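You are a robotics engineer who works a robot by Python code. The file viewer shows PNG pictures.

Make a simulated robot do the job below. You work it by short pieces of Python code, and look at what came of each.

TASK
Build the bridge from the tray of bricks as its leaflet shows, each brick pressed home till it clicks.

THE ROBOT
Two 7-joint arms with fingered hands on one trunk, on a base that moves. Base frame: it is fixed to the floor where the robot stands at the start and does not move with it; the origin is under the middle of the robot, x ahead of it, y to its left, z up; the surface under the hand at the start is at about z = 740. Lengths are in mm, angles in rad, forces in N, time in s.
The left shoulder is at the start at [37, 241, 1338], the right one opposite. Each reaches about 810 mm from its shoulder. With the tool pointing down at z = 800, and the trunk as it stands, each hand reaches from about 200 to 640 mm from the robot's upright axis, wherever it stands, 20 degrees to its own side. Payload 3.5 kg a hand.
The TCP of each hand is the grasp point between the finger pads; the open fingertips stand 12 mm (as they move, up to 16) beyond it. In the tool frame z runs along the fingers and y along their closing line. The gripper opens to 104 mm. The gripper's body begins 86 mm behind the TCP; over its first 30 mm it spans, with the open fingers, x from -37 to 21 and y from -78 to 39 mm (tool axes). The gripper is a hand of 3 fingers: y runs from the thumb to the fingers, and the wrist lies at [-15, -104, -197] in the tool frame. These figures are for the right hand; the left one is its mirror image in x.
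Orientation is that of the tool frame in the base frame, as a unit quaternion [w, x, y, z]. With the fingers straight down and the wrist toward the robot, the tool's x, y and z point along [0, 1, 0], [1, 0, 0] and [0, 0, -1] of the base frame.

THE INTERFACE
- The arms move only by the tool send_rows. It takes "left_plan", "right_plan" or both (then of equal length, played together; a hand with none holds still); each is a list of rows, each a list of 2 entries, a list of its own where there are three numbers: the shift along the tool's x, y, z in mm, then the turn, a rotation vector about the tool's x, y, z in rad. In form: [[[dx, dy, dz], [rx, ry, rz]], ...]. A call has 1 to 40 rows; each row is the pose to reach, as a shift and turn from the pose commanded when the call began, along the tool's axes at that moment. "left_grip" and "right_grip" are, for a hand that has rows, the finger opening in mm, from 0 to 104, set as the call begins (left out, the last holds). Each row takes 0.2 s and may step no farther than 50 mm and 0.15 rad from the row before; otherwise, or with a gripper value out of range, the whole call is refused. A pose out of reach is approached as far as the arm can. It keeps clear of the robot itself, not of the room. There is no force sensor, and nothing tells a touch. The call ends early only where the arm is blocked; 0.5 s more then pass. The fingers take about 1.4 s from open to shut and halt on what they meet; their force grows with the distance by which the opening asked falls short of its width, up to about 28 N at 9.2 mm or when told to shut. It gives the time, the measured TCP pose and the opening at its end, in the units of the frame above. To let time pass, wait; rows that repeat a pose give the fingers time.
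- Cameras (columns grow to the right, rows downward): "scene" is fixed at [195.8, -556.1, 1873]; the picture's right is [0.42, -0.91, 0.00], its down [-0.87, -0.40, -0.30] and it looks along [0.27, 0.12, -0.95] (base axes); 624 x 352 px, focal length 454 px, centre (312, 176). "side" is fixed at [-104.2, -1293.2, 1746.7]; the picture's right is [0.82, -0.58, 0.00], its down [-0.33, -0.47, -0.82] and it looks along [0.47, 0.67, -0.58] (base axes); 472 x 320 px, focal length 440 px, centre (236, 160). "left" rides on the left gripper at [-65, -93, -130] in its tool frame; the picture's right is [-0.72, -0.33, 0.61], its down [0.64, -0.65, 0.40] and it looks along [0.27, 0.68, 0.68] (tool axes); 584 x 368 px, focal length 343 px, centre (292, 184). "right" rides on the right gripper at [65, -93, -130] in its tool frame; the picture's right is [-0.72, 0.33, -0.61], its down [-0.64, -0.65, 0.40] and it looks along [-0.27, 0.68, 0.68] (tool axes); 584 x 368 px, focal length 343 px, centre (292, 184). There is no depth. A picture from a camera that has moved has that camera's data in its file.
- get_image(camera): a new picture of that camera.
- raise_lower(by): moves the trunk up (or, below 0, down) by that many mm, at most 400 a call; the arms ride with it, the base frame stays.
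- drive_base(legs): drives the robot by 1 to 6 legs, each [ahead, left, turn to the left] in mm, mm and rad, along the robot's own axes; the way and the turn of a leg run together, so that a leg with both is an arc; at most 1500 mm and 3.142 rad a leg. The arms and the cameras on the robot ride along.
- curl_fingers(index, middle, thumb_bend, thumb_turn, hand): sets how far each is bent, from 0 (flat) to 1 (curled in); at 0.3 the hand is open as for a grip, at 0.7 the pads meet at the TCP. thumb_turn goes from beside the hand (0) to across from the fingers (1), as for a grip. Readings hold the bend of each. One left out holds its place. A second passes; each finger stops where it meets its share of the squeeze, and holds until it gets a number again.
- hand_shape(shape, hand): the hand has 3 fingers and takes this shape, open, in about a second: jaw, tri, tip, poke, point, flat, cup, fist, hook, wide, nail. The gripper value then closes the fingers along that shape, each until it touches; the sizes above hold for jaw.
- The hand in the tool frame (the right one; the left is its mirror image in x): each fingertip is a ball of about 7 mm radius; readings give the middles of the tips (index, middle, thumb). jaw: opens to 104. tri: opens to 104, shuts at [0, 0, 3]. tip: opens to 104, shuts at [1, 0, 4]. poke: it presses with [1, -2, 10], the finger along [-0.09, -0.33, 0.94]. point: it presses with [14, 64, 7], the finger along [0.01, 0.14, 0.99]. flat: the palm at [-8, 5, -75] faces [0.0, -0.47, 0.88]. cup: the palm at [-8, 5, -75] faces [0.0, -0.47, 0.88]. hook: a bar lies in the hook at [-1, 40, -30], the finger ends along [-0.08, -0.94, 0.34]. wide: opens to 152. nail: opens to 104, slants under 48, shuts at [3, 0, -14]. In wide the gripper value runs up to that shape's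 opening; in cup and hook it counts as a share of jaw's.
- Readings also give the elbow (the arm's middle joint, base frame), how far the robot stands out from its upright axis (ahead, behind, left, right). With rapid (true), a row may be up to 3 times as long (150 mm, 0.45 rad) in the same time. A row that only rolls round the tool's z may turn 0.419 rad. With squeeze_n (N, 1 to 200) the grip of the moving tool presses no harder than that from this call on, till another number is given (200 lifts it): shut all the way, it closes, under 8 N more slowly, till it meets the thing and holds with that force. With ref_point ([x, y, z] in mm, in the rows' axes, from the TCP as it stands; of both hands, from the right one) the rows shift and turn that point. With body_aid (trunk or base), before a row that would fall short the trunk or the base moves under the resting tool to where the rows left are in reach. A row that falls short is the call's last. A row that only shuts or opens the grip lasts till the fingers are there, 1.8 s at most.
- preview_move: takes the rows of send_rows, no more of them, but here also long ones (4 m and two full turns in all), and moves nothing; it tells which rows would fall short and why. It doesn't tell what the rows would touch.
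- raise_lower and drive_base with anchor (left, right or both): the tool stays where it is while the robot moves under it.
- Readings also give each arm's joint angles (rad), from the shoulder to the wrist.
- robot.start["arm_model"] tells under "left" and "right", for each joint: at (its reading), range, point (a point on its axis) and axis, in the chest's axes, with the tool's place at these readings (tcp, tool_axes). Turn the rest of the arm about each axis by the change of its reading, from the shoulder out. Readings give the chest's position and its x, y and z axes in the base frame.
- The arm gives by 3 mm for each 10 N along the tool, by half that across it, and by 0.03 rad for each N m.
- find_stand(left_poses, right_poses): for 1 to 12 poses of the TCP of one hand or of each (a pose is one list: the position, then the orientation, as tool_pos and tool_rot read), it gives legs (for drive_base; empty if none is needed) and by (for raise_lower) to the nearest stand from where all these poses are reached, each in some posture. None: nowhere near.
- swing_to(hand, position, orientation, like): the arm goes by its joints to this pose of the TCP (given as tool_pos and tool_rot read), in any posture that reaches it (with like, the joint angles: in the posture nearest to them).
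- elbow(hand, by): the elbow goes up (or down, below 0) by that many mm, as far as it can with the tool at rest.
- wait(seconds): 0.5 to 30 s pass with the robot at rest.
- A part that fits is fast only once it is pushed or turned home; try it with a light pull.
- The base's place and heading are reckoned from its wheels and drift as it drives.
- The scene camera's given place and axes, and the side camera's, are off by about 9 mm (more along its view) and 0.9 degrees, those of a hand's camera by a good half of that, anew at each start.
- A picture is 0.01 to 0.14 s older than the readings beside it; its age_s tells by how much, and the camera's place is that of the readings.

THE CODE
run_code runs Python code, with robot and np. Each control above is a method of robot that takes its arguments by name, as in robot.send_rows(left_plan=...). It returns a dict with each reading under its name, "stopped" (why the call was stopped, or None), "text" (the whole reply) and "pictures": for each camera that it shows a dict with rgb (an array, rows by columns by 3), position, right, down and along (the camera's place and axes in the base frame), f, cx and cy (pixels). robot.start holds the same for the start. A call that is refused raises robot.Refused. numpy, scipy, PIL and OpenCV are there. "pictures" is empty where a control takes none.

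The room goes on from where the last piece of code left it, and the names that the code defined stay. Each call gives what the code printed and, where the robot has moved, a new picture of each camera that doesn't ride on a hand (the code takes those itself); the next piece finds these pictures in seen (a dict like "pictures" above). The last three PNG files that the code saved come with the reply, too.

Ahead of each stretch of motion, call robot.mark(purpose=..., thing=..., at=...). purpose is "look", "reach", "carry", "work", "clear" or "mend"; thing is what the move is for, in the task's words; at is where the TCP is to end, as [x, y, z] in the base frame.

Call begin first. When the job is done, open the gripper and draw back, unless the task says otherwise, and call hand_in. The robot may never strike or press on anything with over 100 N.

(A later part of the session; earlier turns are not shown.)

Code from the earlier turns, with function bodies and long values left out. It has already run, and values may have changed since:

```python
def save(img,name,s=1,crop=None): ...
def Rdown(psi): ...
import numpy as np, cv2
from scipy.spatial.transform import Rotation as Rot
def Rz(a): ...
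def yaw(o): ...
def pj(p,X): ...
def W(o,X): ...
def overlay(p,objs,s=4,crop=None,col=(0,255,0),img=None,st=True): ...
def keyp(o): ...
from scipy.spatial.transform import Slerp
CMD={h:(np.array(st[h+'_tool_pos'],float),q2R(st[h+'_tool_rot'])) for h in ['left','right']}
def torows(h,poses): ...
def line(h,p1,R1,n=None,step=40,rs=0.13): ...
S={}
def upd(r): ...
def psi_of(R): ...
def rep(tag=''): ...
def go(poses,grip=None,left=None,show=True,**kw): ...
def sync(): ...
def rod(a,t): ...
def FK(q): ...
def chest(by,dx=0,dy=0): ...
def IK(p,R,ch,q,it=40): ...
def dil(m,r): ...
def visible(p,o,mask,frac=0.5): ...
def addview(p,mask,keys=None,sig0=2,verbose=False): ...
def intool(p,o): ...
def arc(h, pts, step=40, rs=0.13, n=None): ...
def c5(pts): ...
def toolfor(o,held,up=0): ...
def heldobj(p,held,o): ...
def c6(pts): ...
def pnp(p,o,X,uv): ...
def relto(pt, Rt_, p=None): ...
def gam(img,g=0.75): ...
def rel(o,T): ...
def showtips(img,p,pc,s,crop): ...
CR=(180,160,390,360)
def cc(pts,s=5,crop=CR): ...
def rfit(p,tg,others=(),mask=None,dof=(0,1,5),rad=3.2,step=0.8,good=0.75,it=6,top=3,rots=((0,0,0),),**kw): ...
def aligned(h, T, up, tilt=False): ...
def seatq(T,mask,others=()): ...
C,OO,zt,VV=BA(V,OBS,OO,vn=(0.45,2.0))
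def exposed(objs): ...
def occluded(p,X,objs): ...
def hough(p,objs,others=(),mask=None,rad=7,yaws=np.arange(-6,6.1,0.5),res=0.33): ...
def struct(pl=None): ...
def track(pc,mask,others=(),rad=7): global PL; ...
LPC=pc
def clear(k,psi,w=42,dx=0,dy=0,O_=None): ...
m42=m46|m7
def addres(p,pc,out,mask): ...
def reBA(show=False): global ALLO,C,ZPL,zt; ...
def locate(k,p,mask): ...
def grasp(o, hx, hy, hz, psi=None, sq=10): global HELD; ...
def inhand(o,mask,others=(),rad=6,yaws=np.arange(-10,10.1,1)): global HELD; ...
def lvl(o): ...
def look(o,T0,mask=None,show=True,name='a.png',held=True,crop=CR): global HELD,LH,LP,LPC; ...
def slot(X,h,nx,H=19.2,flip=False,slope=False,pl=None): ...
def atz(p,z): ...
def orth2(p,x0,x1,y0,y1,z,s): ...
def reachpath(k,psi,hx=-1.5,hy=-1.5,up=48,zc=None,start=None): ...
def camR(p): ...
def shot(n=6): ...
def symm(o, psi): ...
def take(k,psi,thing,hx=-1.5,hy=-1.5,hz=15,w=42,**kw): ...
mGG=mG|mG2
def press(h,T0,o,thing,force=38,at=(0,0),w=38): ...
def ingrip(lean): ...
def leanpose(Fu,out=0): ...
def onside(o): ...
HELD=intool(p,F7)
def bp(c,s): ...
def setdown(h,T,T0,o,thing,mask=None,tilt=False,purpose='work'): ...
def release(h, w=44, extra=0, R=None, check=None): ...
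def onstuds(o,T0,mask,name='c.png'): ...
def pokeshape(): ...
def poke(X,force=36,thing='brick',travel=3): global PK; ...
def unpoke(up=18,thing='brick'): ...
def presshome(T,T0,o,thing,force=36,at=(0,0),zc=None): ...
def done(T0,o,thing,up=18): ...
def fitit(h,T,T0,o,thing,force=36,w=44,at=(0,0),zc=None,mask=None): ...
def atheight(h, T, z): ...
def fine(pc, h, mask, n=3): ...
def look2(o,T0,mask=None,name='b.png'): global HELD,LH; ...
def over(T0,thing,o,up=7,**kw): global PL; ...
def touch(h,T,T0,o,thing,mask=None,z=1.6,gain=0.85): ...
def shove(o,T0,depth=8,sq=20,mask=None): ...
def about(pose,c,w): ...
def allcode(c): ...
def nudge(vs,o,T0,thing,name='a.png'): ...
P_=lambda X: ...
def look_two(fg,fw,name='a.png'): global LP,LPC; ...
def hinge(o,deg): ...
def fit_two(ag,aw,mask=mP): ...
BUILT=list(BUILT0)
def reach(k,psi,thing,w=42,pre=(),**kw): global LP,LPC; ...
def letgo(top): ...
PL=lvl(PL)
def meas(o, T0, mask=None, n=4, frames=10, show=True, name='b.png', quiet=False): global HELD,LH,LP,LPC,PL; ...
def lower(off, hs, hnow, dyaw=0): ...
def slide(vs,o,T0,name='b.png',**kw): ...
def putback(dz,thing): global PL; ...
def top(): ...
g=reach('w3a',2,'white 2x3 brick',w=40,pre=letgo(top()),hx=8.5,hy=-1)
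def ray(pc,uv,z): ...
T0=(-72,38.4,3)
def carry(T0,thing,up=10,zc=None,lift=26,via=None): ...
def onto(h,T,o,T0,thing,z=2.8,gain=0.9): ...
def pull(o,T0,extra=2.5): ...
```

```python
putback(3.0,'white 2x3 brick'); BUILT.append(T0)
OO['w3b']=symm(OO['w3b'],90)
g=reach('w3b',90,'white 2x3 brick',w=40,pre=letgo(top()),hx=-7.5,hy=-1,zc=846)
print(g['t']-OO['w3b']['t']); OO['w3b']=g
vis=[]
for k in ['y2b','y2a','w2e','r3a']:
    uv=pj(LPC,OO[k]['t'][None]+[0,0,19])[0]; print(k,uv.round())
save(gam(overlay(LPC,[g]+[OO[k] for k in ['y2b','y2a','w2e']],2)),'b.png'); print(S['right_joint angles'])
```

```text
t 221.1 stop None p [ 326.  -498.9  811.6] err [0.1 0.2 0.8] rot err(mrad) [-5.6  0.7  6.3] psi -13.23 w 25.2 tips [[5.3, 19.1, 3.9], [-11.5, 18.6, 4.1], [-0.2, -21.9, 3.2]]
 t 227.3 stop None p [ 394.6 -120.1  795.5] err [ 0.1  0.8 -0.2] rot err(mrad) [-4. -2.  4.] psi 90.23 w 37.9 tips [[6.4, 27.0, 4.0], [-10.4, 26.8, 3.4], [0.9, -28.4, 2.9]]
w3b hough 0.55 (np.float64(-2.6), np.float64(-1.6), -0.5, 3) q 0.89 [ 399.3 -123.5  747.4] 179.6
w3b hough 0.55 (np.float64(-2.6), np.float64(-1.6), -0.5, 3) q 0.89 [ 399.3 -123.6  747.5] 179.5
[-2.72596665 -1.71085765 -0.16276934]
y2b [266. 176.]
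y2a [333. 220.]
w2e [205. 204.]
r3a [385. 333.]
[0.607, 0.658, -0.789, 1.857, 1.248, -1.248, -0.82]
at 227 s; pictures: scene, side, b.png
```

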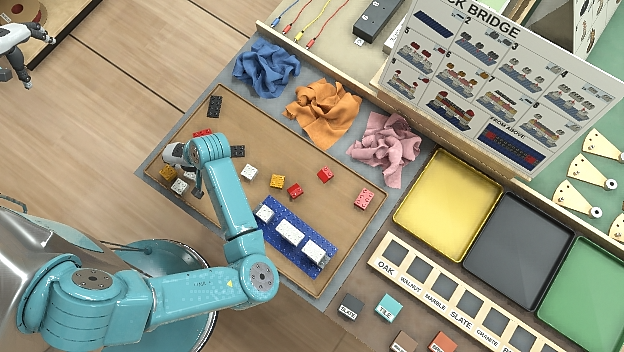

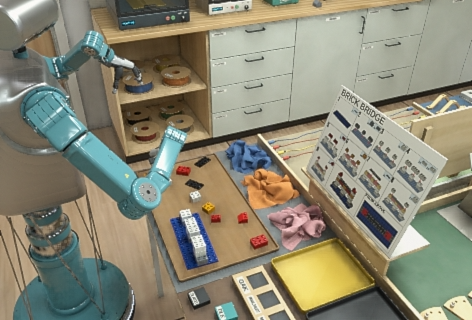

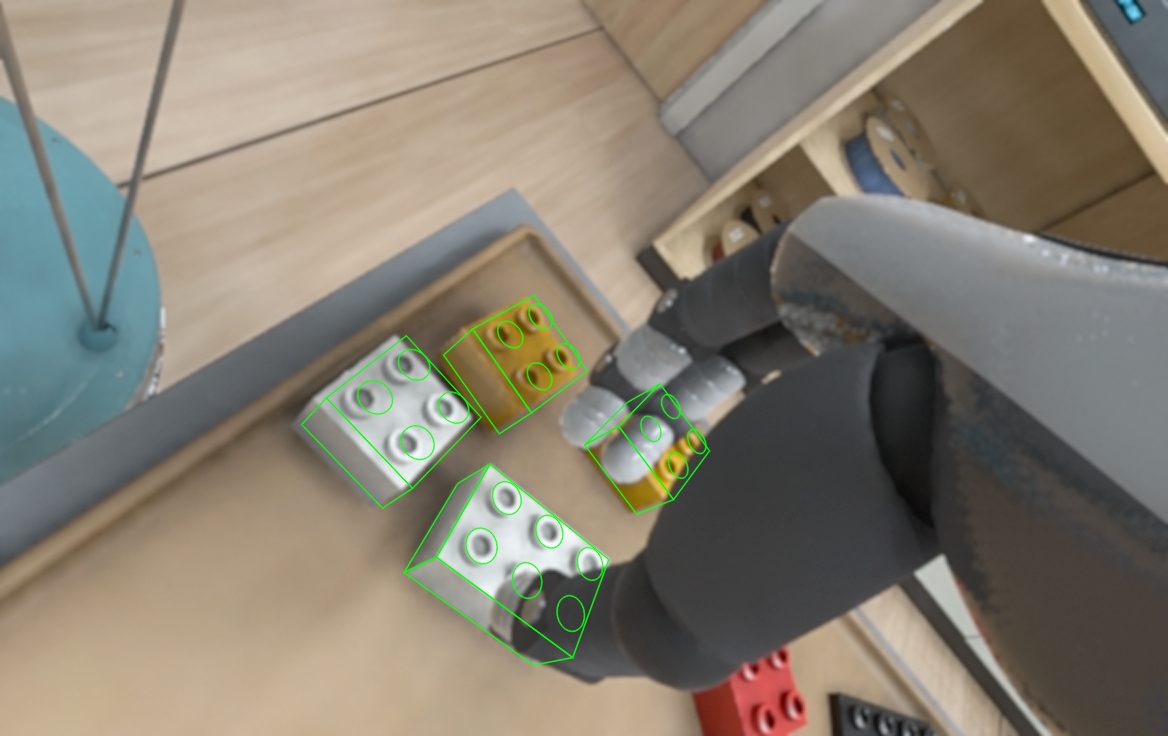

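```python
for k in ['y2b','w2e']:
    o_=locate(k,LP,m42); OO[k]=dict(o_,t=np.r_[o_['t'][:2],zt])
print(clear('w3b',89.5,38,dx=7.5))
grasp(g,-7.5,-1,16,sq=12)
p,pc,h=inhand(g,mGG); save(gam(overlay(pc,[h],3,CR)),'a.png')
assert 11<S['right_grip_width']<31 and abs(HELD[0][2]-16)<2.5
OO.pop('w3b')
T0=(72,38.4,3)
carry(T0,'white 2x3 brick',up=7.5)
h,T=meas(g,T0,n=1,frames=6); print(S['right_joint angles'])
```

```text
y2b hough 0.47 (np.float64(-2.3), np.float64(-3.0), -2.0, 4) q 0.72 [367.5 -64.4 745.8] 70.0
w2e hough 0.56 (np.float64(-2.3), np.float64(-2.3), 0.0, 4) q 0.9 [ 345.4 -112.2  748.2] 79.9
{'i:y2b': 3.7}
 t 228.5 stop None p [ 392.2 -121.   762.3] err [-1.9  2.  -1. ] rot err(mrad) [-2.   0.   2.1] psi 89.43 w 37.9 tips [[6.4, 27.0, 4.0], [-10.4, 26.8, 3.4], [0.9, -28.4, 2.9]]
 t 229.7 stop None p [ 392.2 -121.3  762.6] err [-1.9  1.7 -0.7] rot err(mrad) [-2.  -2.   2.1] psi 89.43 w 28.7 tips [[5.8, 21.1, 4.6], [-10.4, 21.9, 4.6], [-0.2, -20.6, 2.9]]
held hough 0.35 (np.float64(1.6), np.float64(3.0), 0.0, 3) q 0.86 [-9.89  0.91 17.3 ] [-0.3 -0.4  0.3] sd 3.9
 t 233.6 stop None p [ 363.  -342.3  816.7] err [-1.   0.8 -0.6] rot err(mrad) [0.  0.  1.5] psi -14.79 w 28.7 tips [[6.6, 20.5, 3.3], [-10.4, 21.9, 4.6], [1.5, -20.4, 2.7]]
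0.89 0.7 [ 0.37  4.32  8.45  1.15  0.63 -1.13] [-8.65 -1.28 15.67] [ 344.76 -420.79  747.57] [ 0.007 -0.014] 4.1
mean (array([0.37, 4.32, 8.45]), array([ 1.15,  0.63, -1.13])) sd [0. 0. 0. 0. 0. 0.] hand z 816.9 in hand [-8.65 -1.28 15.67] err tool [ 0.7 -2.6  0.4]
[-0.283, 0.831, -0.012, 2.363, 0.262, -1.281, 0.862]
at 234 s; pictures: scene, side, a.png, b.png
```

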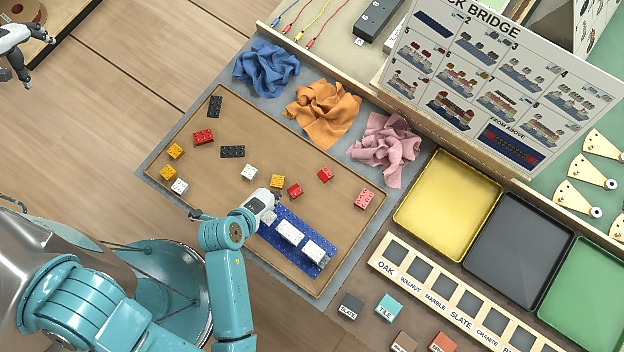

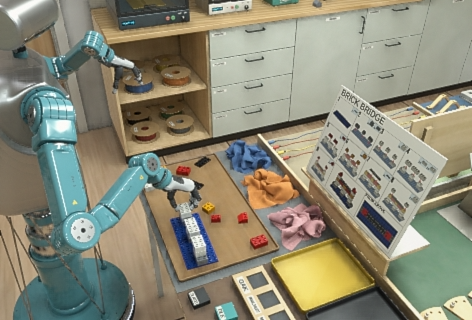

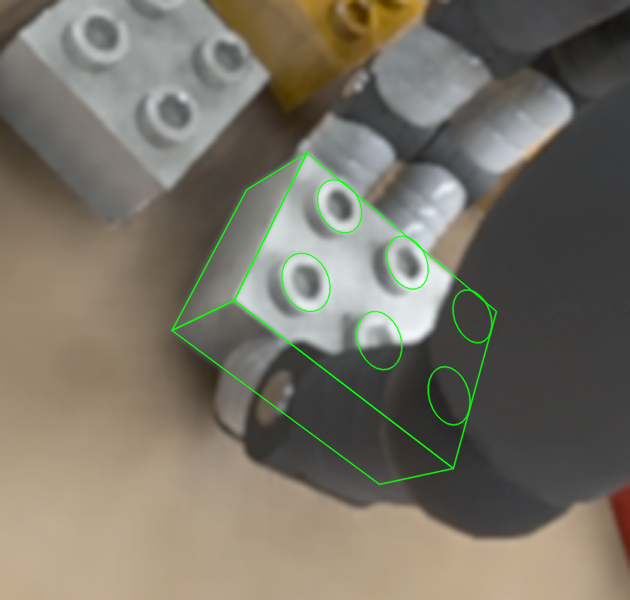

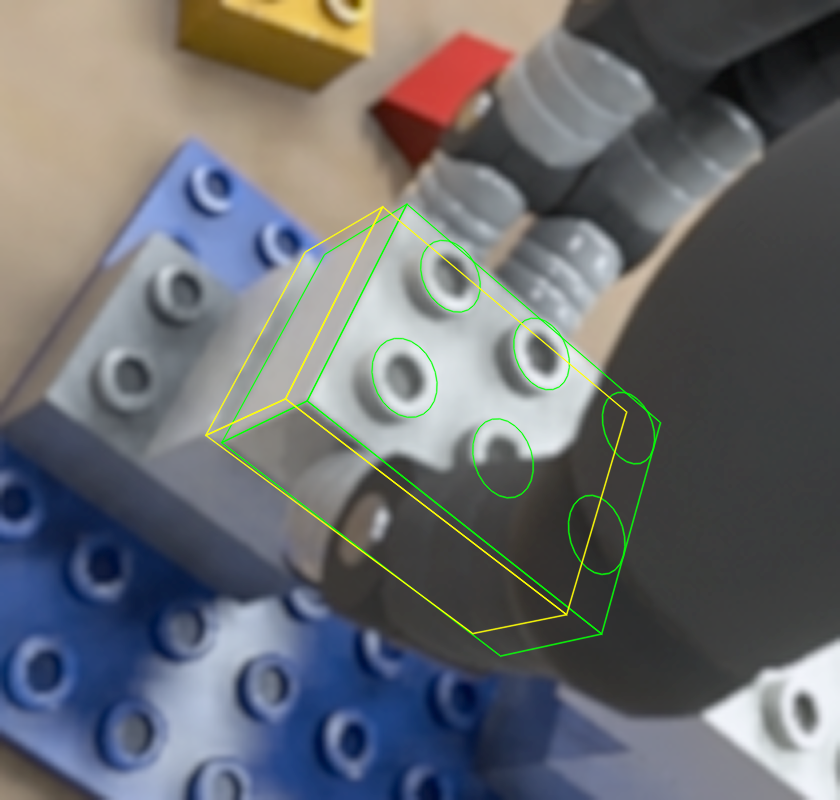

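```python
h,T=onto(h,T,g,T0,'white 2x3 brick',z=3.2,gain=0.9); print(PL['R'][2])
```

```text
t 234.7 stop None p [ 367.3 -344.6  810.9] err [-0.7  0.  -0.7] rot err(mrad) [-1.6 -1.2  4.6] psi -13.49 w 28.7 tips [[6.6, 20.5, 3.3], [-10.4, 21.9, 4.6], [1.5, -20.4, 2.7]]
mean (array([-0.48, -1.23,  2.86]), array([0.12, 0.43, 0.41])) sd [0. 0. 0. 0. 0. 0.] hand z 811.79 in hand [-8.95 -0.58 16.24] err tool [ 0.5 -1.4 -0.2]
true about [-0.38 -0.78  3.34] if on stud tops [ 0.08 -0.21  4.13]
[ 0.00545011 -0.00605639  0.99996681]
at 235 s; pictures: scene, side, b.png
```

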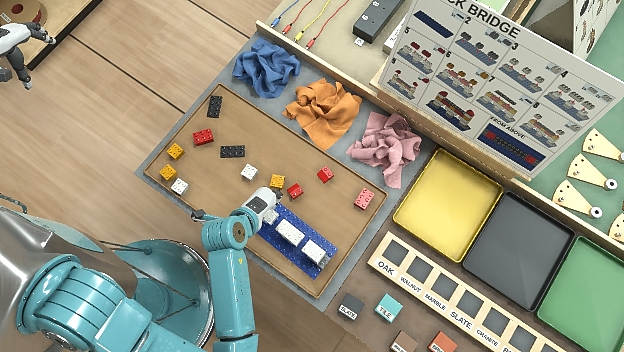

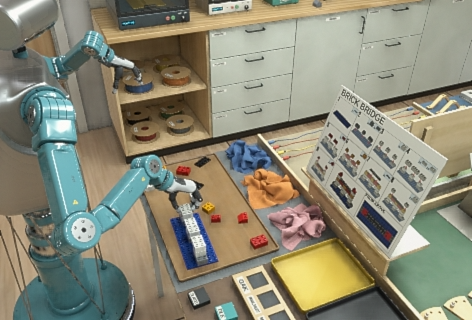

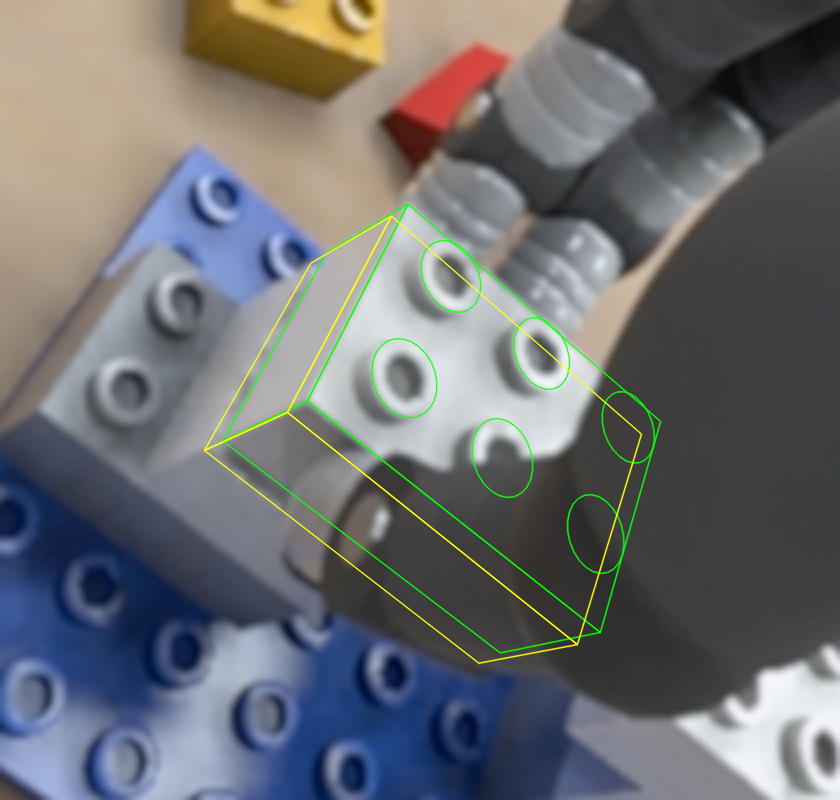

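```python
z0=rel(h,T)[0][2]
h,T=slide([(0,0.3,-2.2),(0,0.5,-4.8)],g,T0,name='a.png',squeeze_n=14)
d,a=rel(h,T)
if d[2]<z0-0.6:
    h,T=slide([(0,0,-1.5),(0,0.2,-4.5),(0,0.4,-8),(0,0.6,-11.5)],g,T0,squeeze_n=26)
```

```text
t 235.4 stop None p [ 367.8 -344.6  809.7] err [ 0.2 -0.1  2.9] rot err(mrad) [-0.3 -2.8  3.3] psi -13.56 w 29.3 tips [[4.9, 20.4, 2.9], [-11.0, 19.6, 3.4], [0.6, -21.2, 1.6]]
mean (array([ 0.2 , -0.42,  2.68]), array([ 1.03,  1.01, -0.14])) sd [0. 0. 0. 0. 0. 0.] hand z 809.1 in hand [-8.52 -1.61 14.23] err tool [ 1.2 -1.1 -2.3]
hand step [ 0.72  0.18 -2.69] plate step [ 0.69 -0.07 -0.82] brick on plate [ 0.68  0.81 -0.18] at 3.5: [0.68 0.19 3.5 ] at 0: [-1.37 -2.39 -0.  ]
at 236 s; pictures: scene, side, a.png
```

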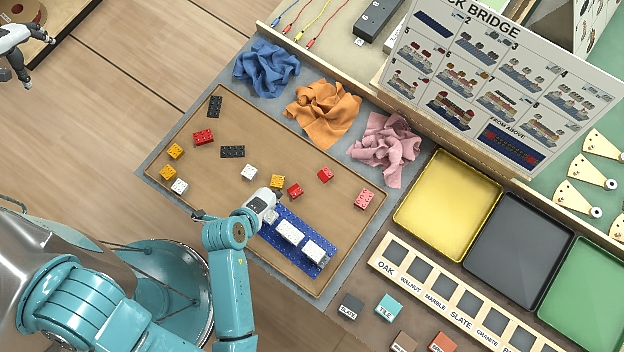

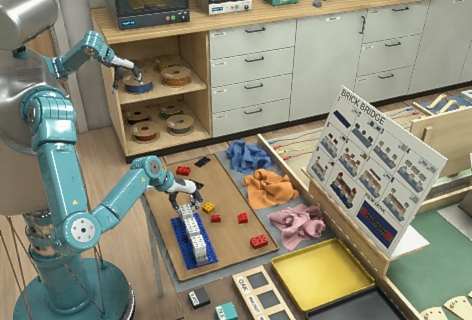

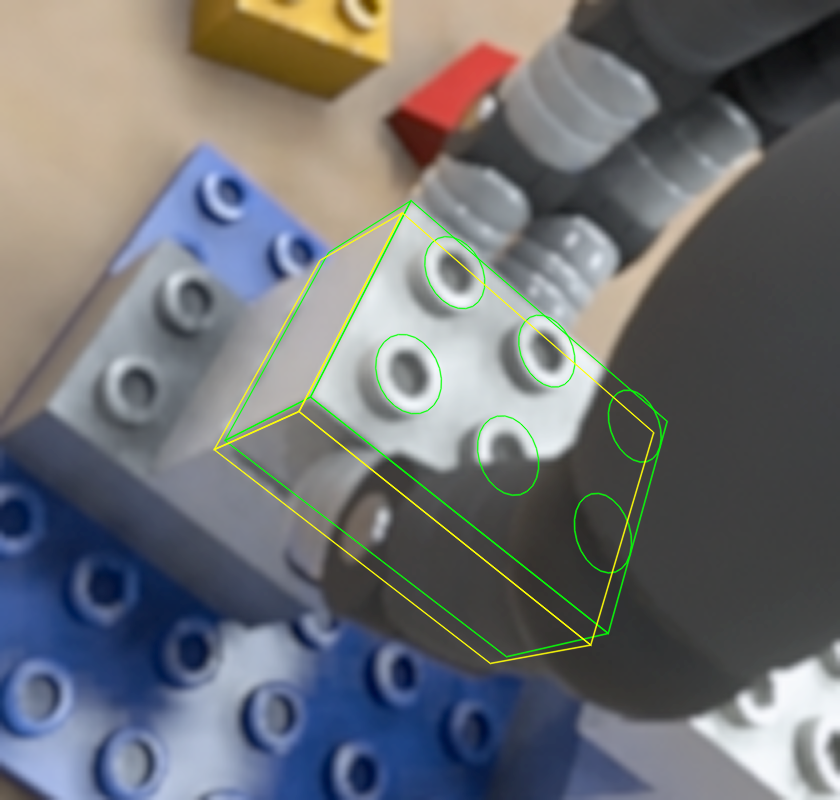

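```python
h,T=slide([(0,0,-1.5),(0,0.2,-4.5),(0,0.4,-8.5),(0,0.6,-12.5)],g,T0,squeeze_n=26)
```

```text
t 239.1 stop None p [ 368.  -343.2  805.2] err [ 1.   1.1 10.9] rot err(mrad) [ -7.3 -13.4  -1.1] psi -13.81 w 26.2 tips [[5.9, 18.7, 3.0], [-11.0, 20.6, 3.2], [-0.2, -21.5, 3.2]]
mean (array([-0.23, -0.97, -0.89]), array([0.27, 0.76, 0.27])) sd [0. 0. 0. 0. 0. 0.] hand z 804.81 in hand [-8.99 -1.45 13.73] err tool [  0.6   0.7 -10.5]
hand step [-0.51 -1.   -4.29] plate step [-0.69 -0.74 -0.11] brick on plate [-0.43 -0.55 -3.57] at 3.5: [2.4  2.35 3.5 ] at 0: [ 0.3  -0.29  0.  ]
at 239 s; pictures: scene, side, b.png
```

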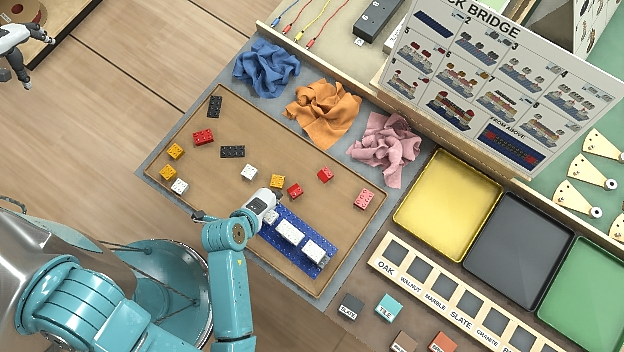

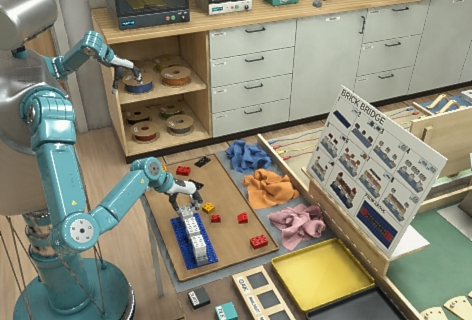

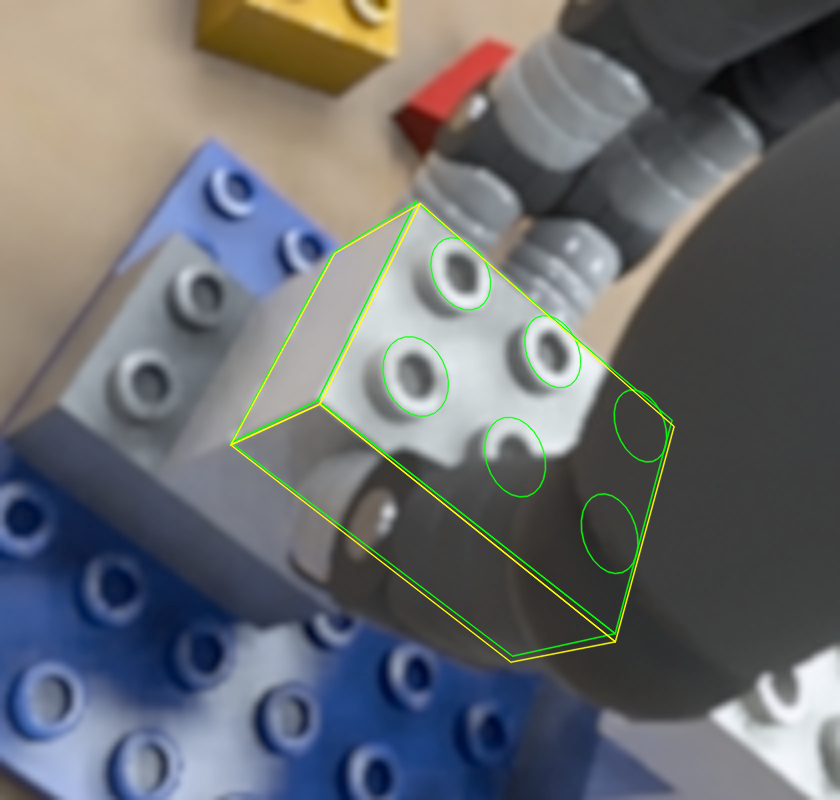

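```python
h,T,lf=pull(g,T0)
for k,ps in (('r3a',(43,-137)),('r3b',(-101,79))):
    for psi in ps:
        o=symm(OO[k],psi); print(k,psi,round(yaw(o),1),clear(k,psi,42))
        Rg=Rdown(psi); tgt=np.r_[o['t'][:2],zt]-Rg@[-1,-1,15.5]
        mid=(atz((CMD['right'][0]+tgt)/2,850),Slerp([0,1],Rot.from_matrix([CMD['right'][1],Rg]))(0.5).as_matrix())
        pv=robot.preview_move(right_plan=torows('right',arc('right',[mid,(tgt+[0,0,35],Rg),(tgt,Rg)]))); print(pv['text'].split('\n')[0][:300])
```

```text
t 240.4 stop None p [ 367.3 -343.7  808.1] err [-0.3  0.8 -1. ] rot err(mrad) [0.  0.  3.3] psi -13.56 w 25.8 tips [[6.1, 19.9, 3.9], [-10.5, 19.7, 4.1], [-0.2, -21.5, 3.2]]
mean (array([-0.13, -0.79, -0.79]), array([0.52, 0.55, 0.17])) sd [0. 0. 0. 0. 0. 0.] hand z 809.06 in hand [-8.73 -1.31 15.56] err tool [ 0.1 -0.6  0.1]
hand step [-0.6   0.54  4.25] plate step [-0.19  0.15  1.95] brick on plate [0.1  0.18 0.1 ] at 3.5: [2.41 2.32 3.5 ] at 0: [ 0.34 -0.21 -0.  ]
plate lifted here 1.8 [ 0.014 -0.013  1.   ]
r3a 43 132.8 {}
every row is in reach
r3a -137 -47.2 {}
right hand would fall short: row 15, 16, 17, 18, 19, 20 (row 15: joint 6, 7 at its end (1 is at the shoulder); short by 8.0 mm and 0.052 rad; the last pose is in reach with the trunk moved by -100.0 mm; with body_aid the robot looks for a place from which the rows are in reach)
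r3b -101 -10.9 {}
every row is in reach
r3b 79 169.1 {}
right hand would fall short: row 12, 13, 14, 15 (row 12: the arm is stretched; short by 5.0 mm and 0.035 rad; the last pose is in reach with the trunk moved by -250.0 mm; with body_aid the robot looks for a place from which the rows are in reach)
at 241 s; pictures: scene, side, b.png
```

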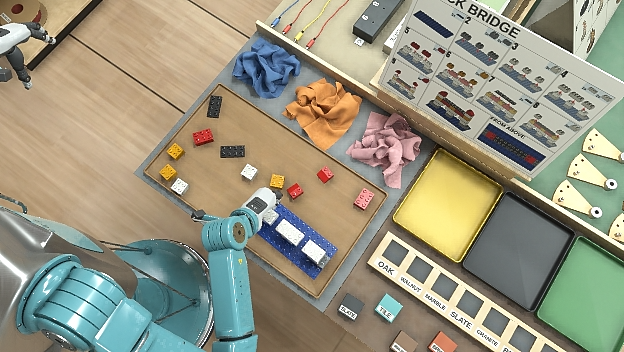

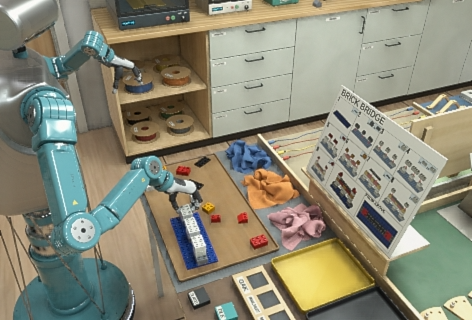

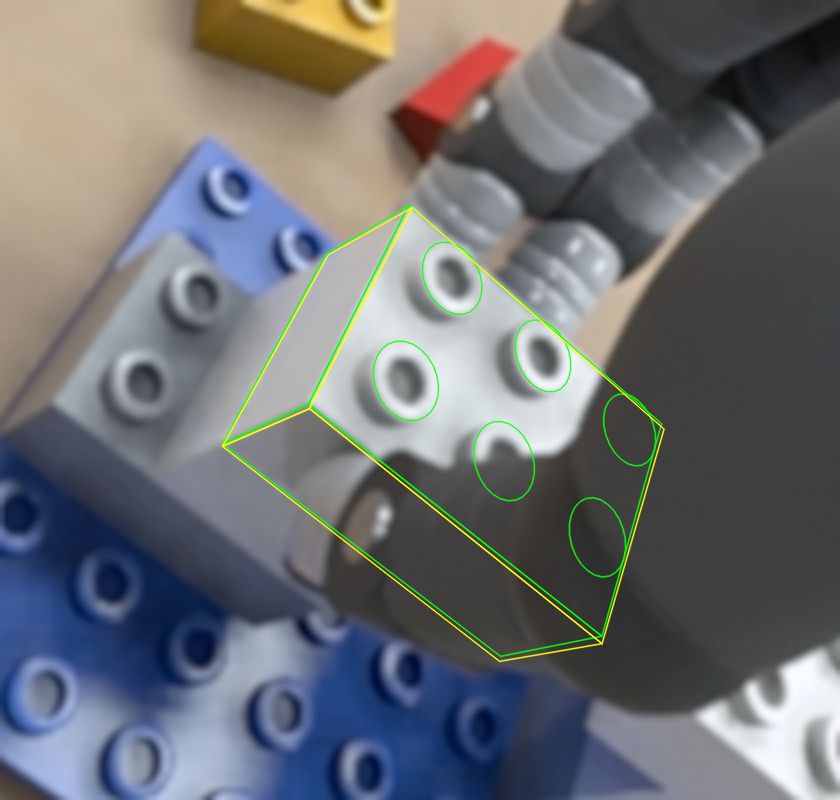

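```python
putback(2.2,'white 2x3 brick'); BUILT.append(T0)
OO['r3a']=symm(OO['r3a'],43)
g=reach('r3a',43,'red 2x3 brick',w=42,pre=letgo(top()),hx=0,hy=-1)
print(g['t']-OO['r3a']['t'])
save(gam(overlay(LPC,[g],2)),'b.png')
```

```text
t 241.3 stop None p [ 365.9 -343.6  807.2] err [-1.7  0.9  0.3] rot err(mrad) [0.  0.  4.6] psi -13.49 w 26.5 tips [[5.6, 19.7, 4.0], [-10.5, 19.7, 4.1], [-0.2, -21.5, 3.2]]
 t 245.2 stop None p [496.9 -99.1 795. ] err [-0.3  1.9 -0.7] rot err(mrad) [-5.5  2.4  4. ] psi 43.23 w 40.7 tips [[5.7, 27.8, 3.8], [-11.2, 27.6, 3.5], [-0.1, -29.1, 2.2]]
r3a hough 0.44 (np.float64(-5.0), np.float64(0.3), -1.0, 4) q 0.71 [ 491.3 -101.5  747.8] 131.5
r3a hough 0.44 (np.float64(-5.0), np.float64(0.3), -1.0, 4) q 0.71 [ 491.4 -101.5  747.7] 131.5
[-5.1092898   0.18359554  0.01758093]
at 245 s; pictures: scene, side, b.png
```

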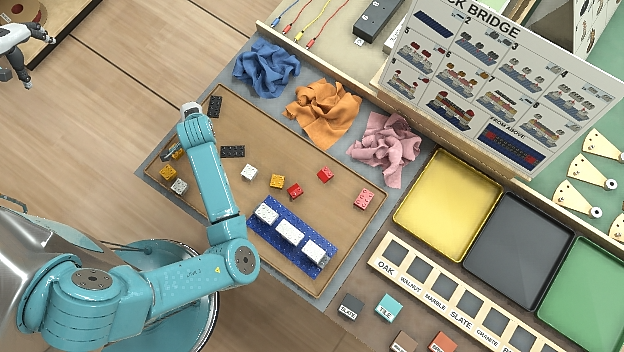

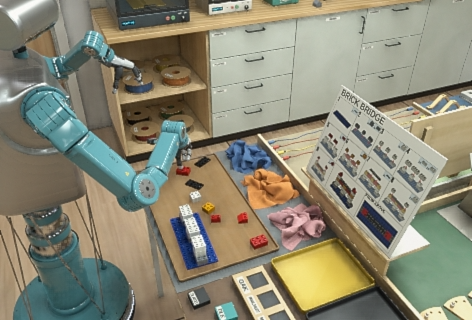

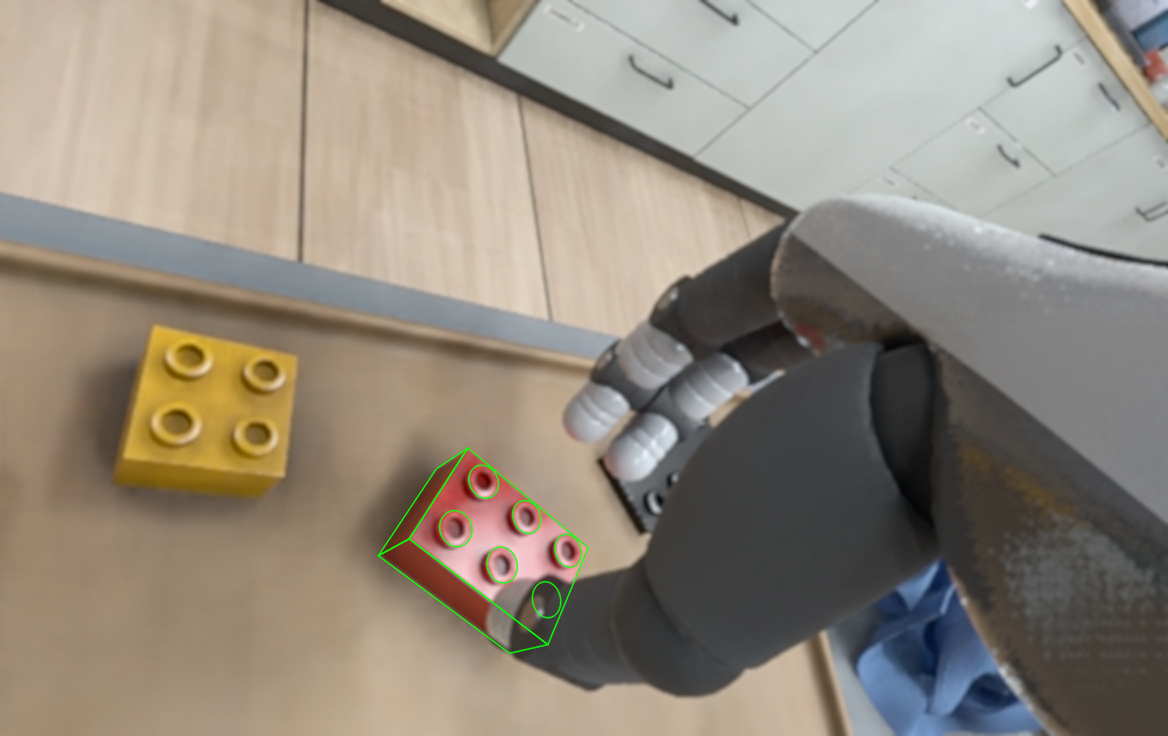

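```python
o_=locate('y2a',LP,m42); OO['y2a']=dict(o_,t=np.r_[o_['t'][:2],zt])
print([ (j['range']) for j in robot.start['arm_model']['right']['joints']] if 'joints' in robot.start['arm_model']['right'] else robot.start['arm_model']['right'].keys())
grasp(g,0.3,-1,16,sq=12)
p,pc,h=inhand(g,mGG); save(gam(overlay(pc,[h],3,CR)),'a.png'); zg=S['p'][2]-zt; print('hand over tray',zg)
assert 11<S['right_grip_width']<31 and abs(HELD[0][2]-16)<2.5
OO.pop('r3a')
T0=(40,57.6,3)
carry(T0,'red 2x3 brick',up=7.5)
h,T=meas(g,T0,n=1,frames=6); print(S['right_joint angles'],'kin',S['p'][2]-zg-zt-6.4-T0[1])
```

```text
y2a hough 0.58 (np.float64(-2.6), np.float64(-1.0), 0.5, 4) q 0.82 [426.  -54.3 748.1] 73.6
dict_keys(['at', 'range', 'point', 'axis', 'slides', 'tcp', 'tool_axes'])
 t 246.2 stop None p [ 494.6 -101.1  763.6] err [0.  1.3 0.3] rot err(mrad) [-3.5 -2.8  4.9] psi 41.59 w 40.7 tips [[5.7, 27.8, 3.8], [-11.2, 27.6, 3.5], [-0.1, -29.1, 2.2]]
 t 247.7 stop None p [ 494.6 -101.1  763.7] err [0.  1.3 0.4] rot err(mrad) [-3.5 -2.8  4.9] psi 41.59 w 26.6 tips [[5.5, 21.6, 3.9], [-11.2, 21.2, 4.0], [-0.3, -21.0, 2.9]]
held hough 0.31 (np.float64(2.3), np.float64(2.3), 0.0, 3) q 0.69 [ 0.25  0.03 16.41] [ 0.3 -0.2 -0.1] sd 5.6
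hand over tray 16.058641579646178
 t 250.3 stop None p [ 355.1 -382.6  837.2] err [-0.4  0.3  1.6] rot err(mrad) [-2.3 -6.8  0.3] psi -14.7 w 27.2 tips [[4.5, 19.7, 3.3], [-11.2, 21.2, 4.0], [-0.3, -21.0, 2.9]]
0.76 0.72 [-0.21  0.05  6.81 -0.02  0.57 -0.08] [-0.37  0.35 16.94] [ 344.43 -422.24  748.25] [ 0.0005 -0.0053] 2.6
mean (array([-0.21,  0.05,  6.81]), array([-0.02,  0.57, -0.08])) sd [0. 0. 0. 0. 0. 0.] hand z 836.01 in hand [-0.37  0.35 16.94] err tool [-0.7 -1.1 -0.4]
[-0.449, 0.904, 0.225, 2.368, 0.414, -1.194, 0.813] kin 8.261294008044949
at 250 s; pictures: scene, side, a.png, b.png
```

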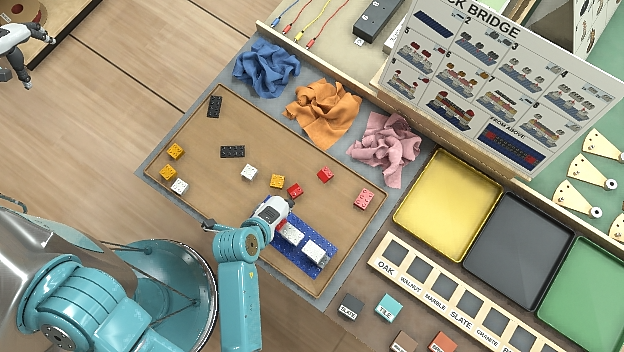

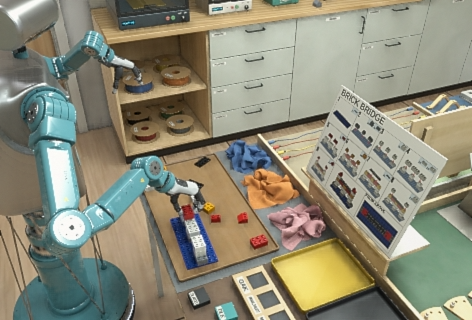

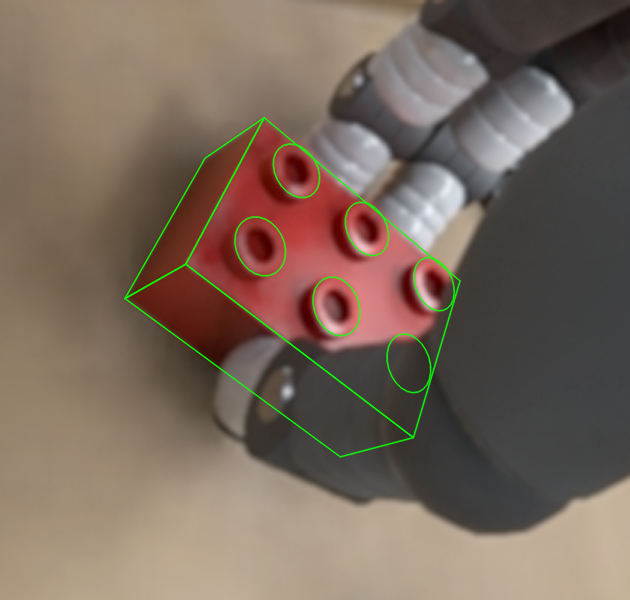

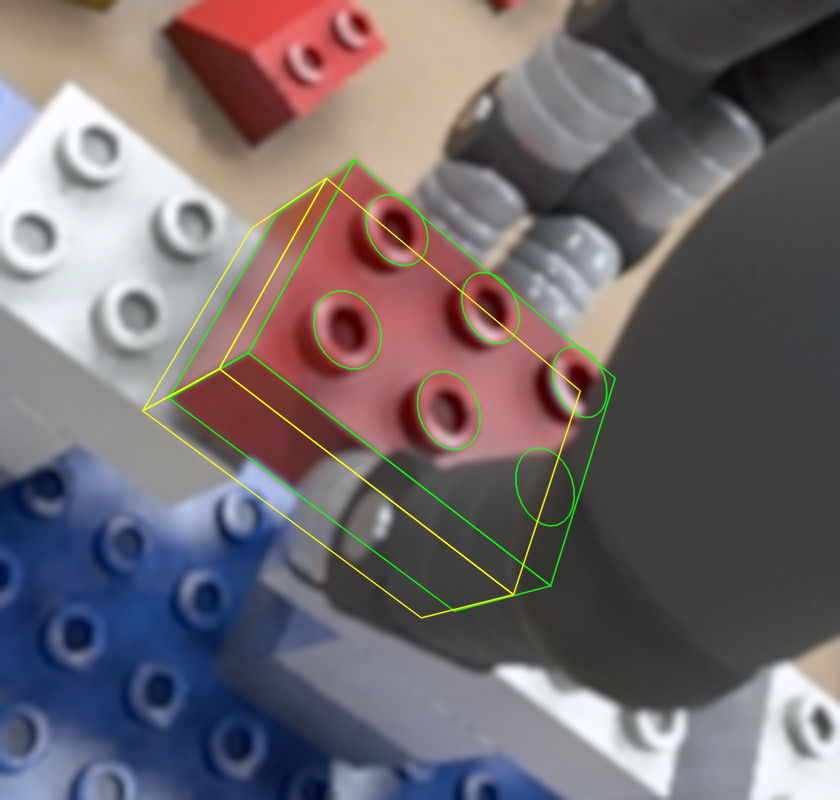

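```python
h=atheight(h,T,7.7)
h,T=onto(h,T,g,T0,'red 2x3 brick',z=3.0,gain=0.9); print(PL['R'][2],'kin',S['p'][2]-zg-zt-6.4-T0[1])
```

```text
t 251.4 stop None p [ 356.1 -383.2  831. ] err [-0.3  0.3  0.6] rot err(mrad) [-3.5 -5.2  0.3] psi -14.7 w 27.3 tips [[4.5, 19.7, 3.3], [-11.2, 21.2, 4.0], [1.2, -20.9, 3.5]]
mean (array([-0.63, -1.66,  2.47]), array([-0.08,  0.8 , -0.72])) sd [0. 0. 0. 0. 0. 0.] hand z 831.03 in hand [-0.22  0.49 17.13] err tool [-0.1 -1.4 -0.6]
true about [-0.53 -1.21  2.95] if on stud tops [ 0.08 -0.34  4.13]
[ 0.00134159 -0.00546286  0.99998418] kin 3.278039042069395
at 251 s; pictures: scene, side, b.png
```

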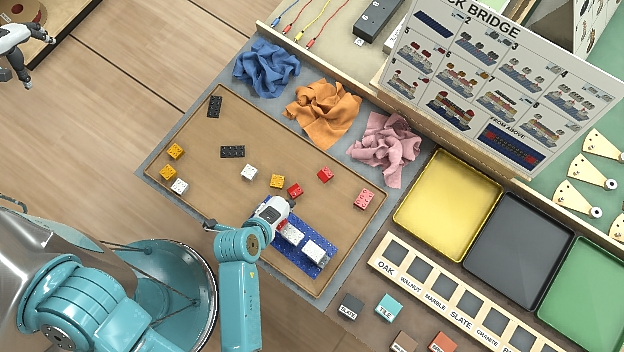

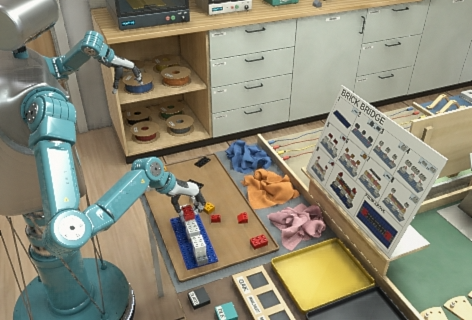

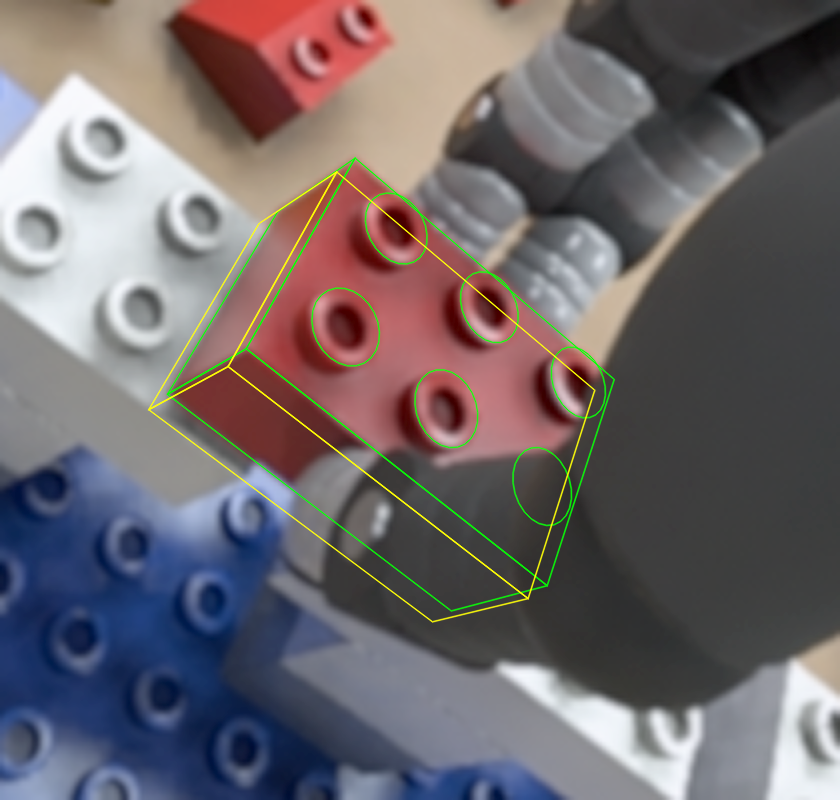

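```python
def slide(vs,o,T0,name='b.png',dyaw=0,**kw):
    p0,R0=CMD['right']; Rp=Rz(yaw(PL)); pl0=PL['t'].copy(); s0=S['p'].copy(); T_=slot(*T0); r0=rel(LH,T_)[0]; q0=rel(atheight(LH,T_,0),T_)[0]
    go([(p0+Rp@np.array(v,float),Rz(dyaw)@R0) for v in vs],**kw)
    h,T=meas(o,T0,n=1,frames=6,quiet=True,name=name)
    print('hand step',(Rp.T@(S['p']-s0)).round(2),'plate step',(Rp.T@(PL['t']-pl0)).round(2),'brick on plate',rel(h,T)[0]-r0,'at 3.65:',rel(atheight(h,T,3.65),T)[0],'at 0:',rel(atheight(h,T,0),T)[0],'was',q0)
    return h,T
h,T=slide([(0,0.5,-0.3),(0,0.6,-2.2),(0,0.7,-4.5)],g,T0,squeeze_n=14,dyaw=0.5)
```

```text
t 252.2 stop None p [ 357.  -382.5  829.3] err [1.3 0.8 3.4] rot err(mrad) [-5.1 -6.5  1.5] psi -14.13 w 27.6 tips [[7.0, 19.6, 4.6], [-10.3, 21.5, 3.6], [1.2, -20.9, 3.5]]
mean (array([-0.88, -1.68,  1.21]), array([ 0.14,  1.05, -0.16])) sd [0. 0. 0. 0. 0. 0.] hand z 829.42 in hand [-0.29  0.22 16.06] err tool [ 0.7  0.1 -3.5]
hand step [ 0.85 -0.72 -1.6 ] plate step [ 1.18 -0.63  0.64] brick on plate [-0.25 -0.02 -1.26] at 3.65: [0.39 0.15 3.65] at 0: [-1.5  -2.58 -0.  ] was [-1.9  -3.47  0.  ]
at 252 s; pictures: scene, side, b.png
```

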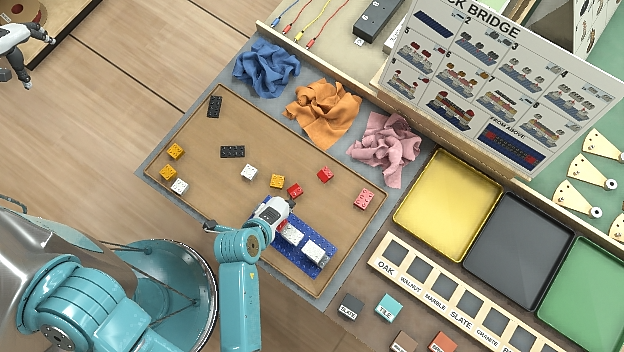

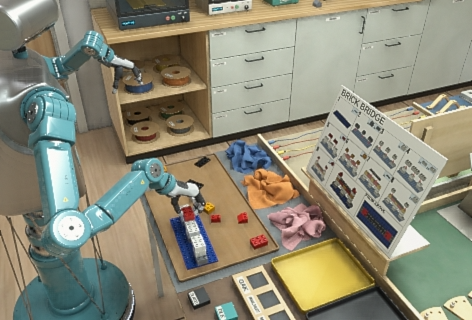

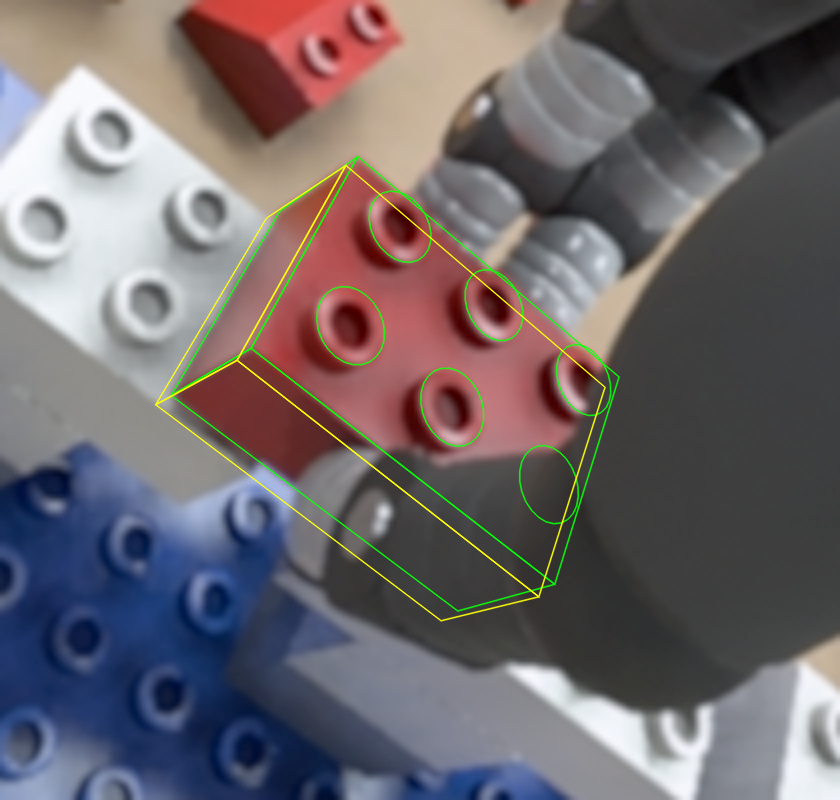

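```python
h,T=slide([(0,0,-1.5),(0,0.2,-4.5),(0,0.4,-8),(0,0.6,-11)],g,T0,squeeze_n=26)
```

```text
t 253.2 stop None p [ 355.5 -382.7  824.4] err [0.4 0.5 9.5] rot err(mrad) [ -6.1 -14.9   4.3] psi -13.97 w 25.7 tips [[4.6, 20.0, 4.4], [-12.3, 20.2, 2.8], [-0.9, -20.0, 2.7]]
mean (array([-0.72, -1.39, -1.46]), array([-0.06,  0.56, -0.36])) sd [0. 0. 0. 0. 0. 0.] hand z 824.78 in hand [-0.43  0.16 14.65] err tool [ 0.3  0.5 -9.9]
hand step [-0.39  0.25 -4.64] plate step [-0.75 -0.08 -0.52] brick on plate [ 0.16  0.29 -2.67] at 3.65: [1.96 2.54 3.65] at 0: [ 0.04 -0.27 -0.  ] was [-1.5  -2.58 -0.  ]
at 253 s; pictures: scene, side, b.png
```

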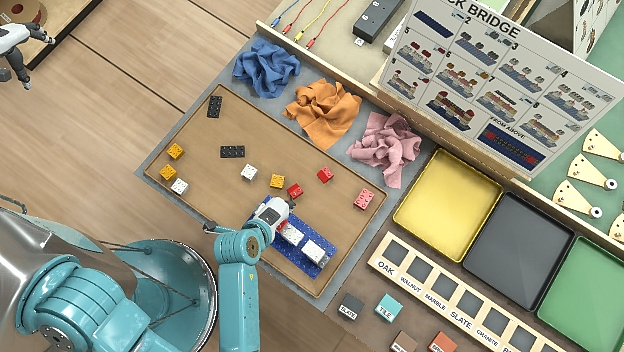

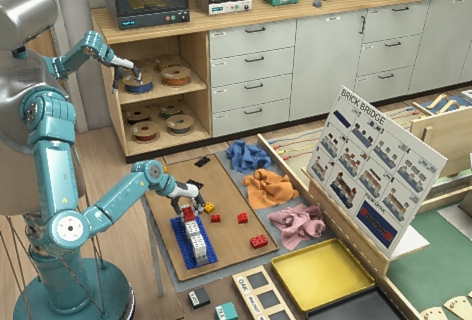

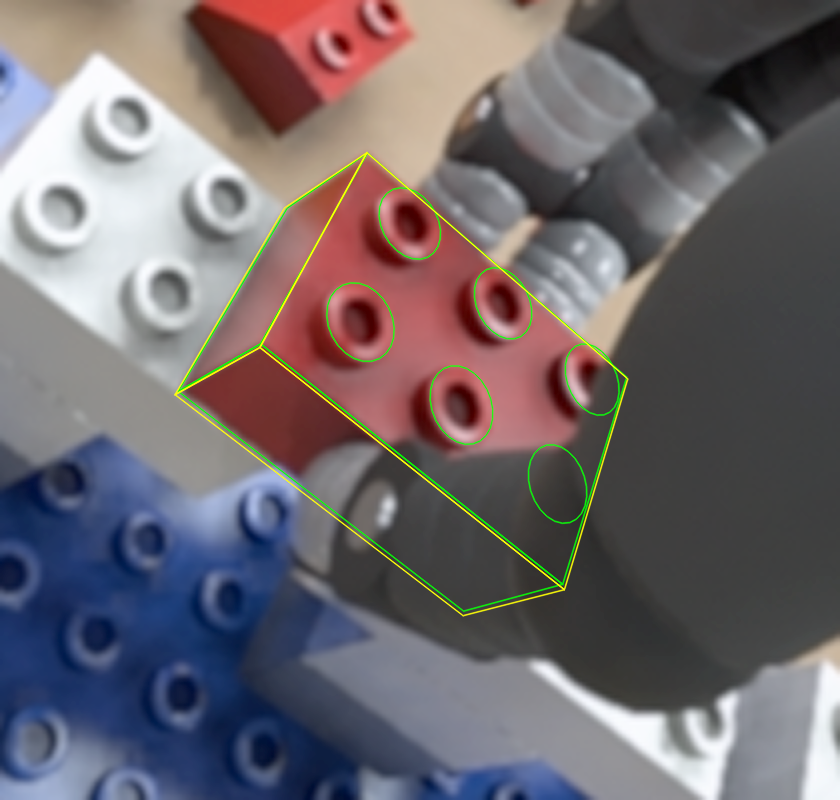

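```python
go([(CMD['right'][0]-[0,0,2],CMD['right'][1])]); p=shot(2)
h,T,lf=pull(g,T0)
```

```text
t 253.7 stop None p [ 355.8 -382.7  824. ] err [ 0.7  0.5 11.1] rot err(mrad) [ -7.7 -16.1   4.3] psi -13.97 w 25.8 tips [[4.6, 20.0, 4.4], [-12.3, 20.2, 2.8], [-0.9, -20.0, 2.7]]
 t 255.0 stop None p [ 354.6 -382.5  827.5] err [-1.1  0.8 -1.2] rot err(mrad) [-3.5 -5.3 -0. ] psi -14.22 w 26.5 tips [[6.0, 20.0, 4.4], [-11.4, 21.2, 4.0], [-0.6, -21.0, 3.6]]
mean (array([-0.64, -1.05, -1.11]), array([ 0.08,  0.56, -0.33])) sd [0. 0. 0. 0. 0. 0.] hand z 829.24 in hand [ 0.14 -0.33 16.03] err tool [ 0.5 -0.7 -0.6]
hand step [ 0.08 -1.17  4.87] plate step [1.38 0.5  2.28] brick on plate [0.08 0.34 0.35] at 3.65: [1.92 2.49 3.65] at 0: [-0.04 -0.23 -0.  ] was [ 0.04 -0.27 -0.  ]
plate lifted here 2.6 [ 0.014 -0.004  1.   ]
at 255 s; pictures: scene, side, b.png
```

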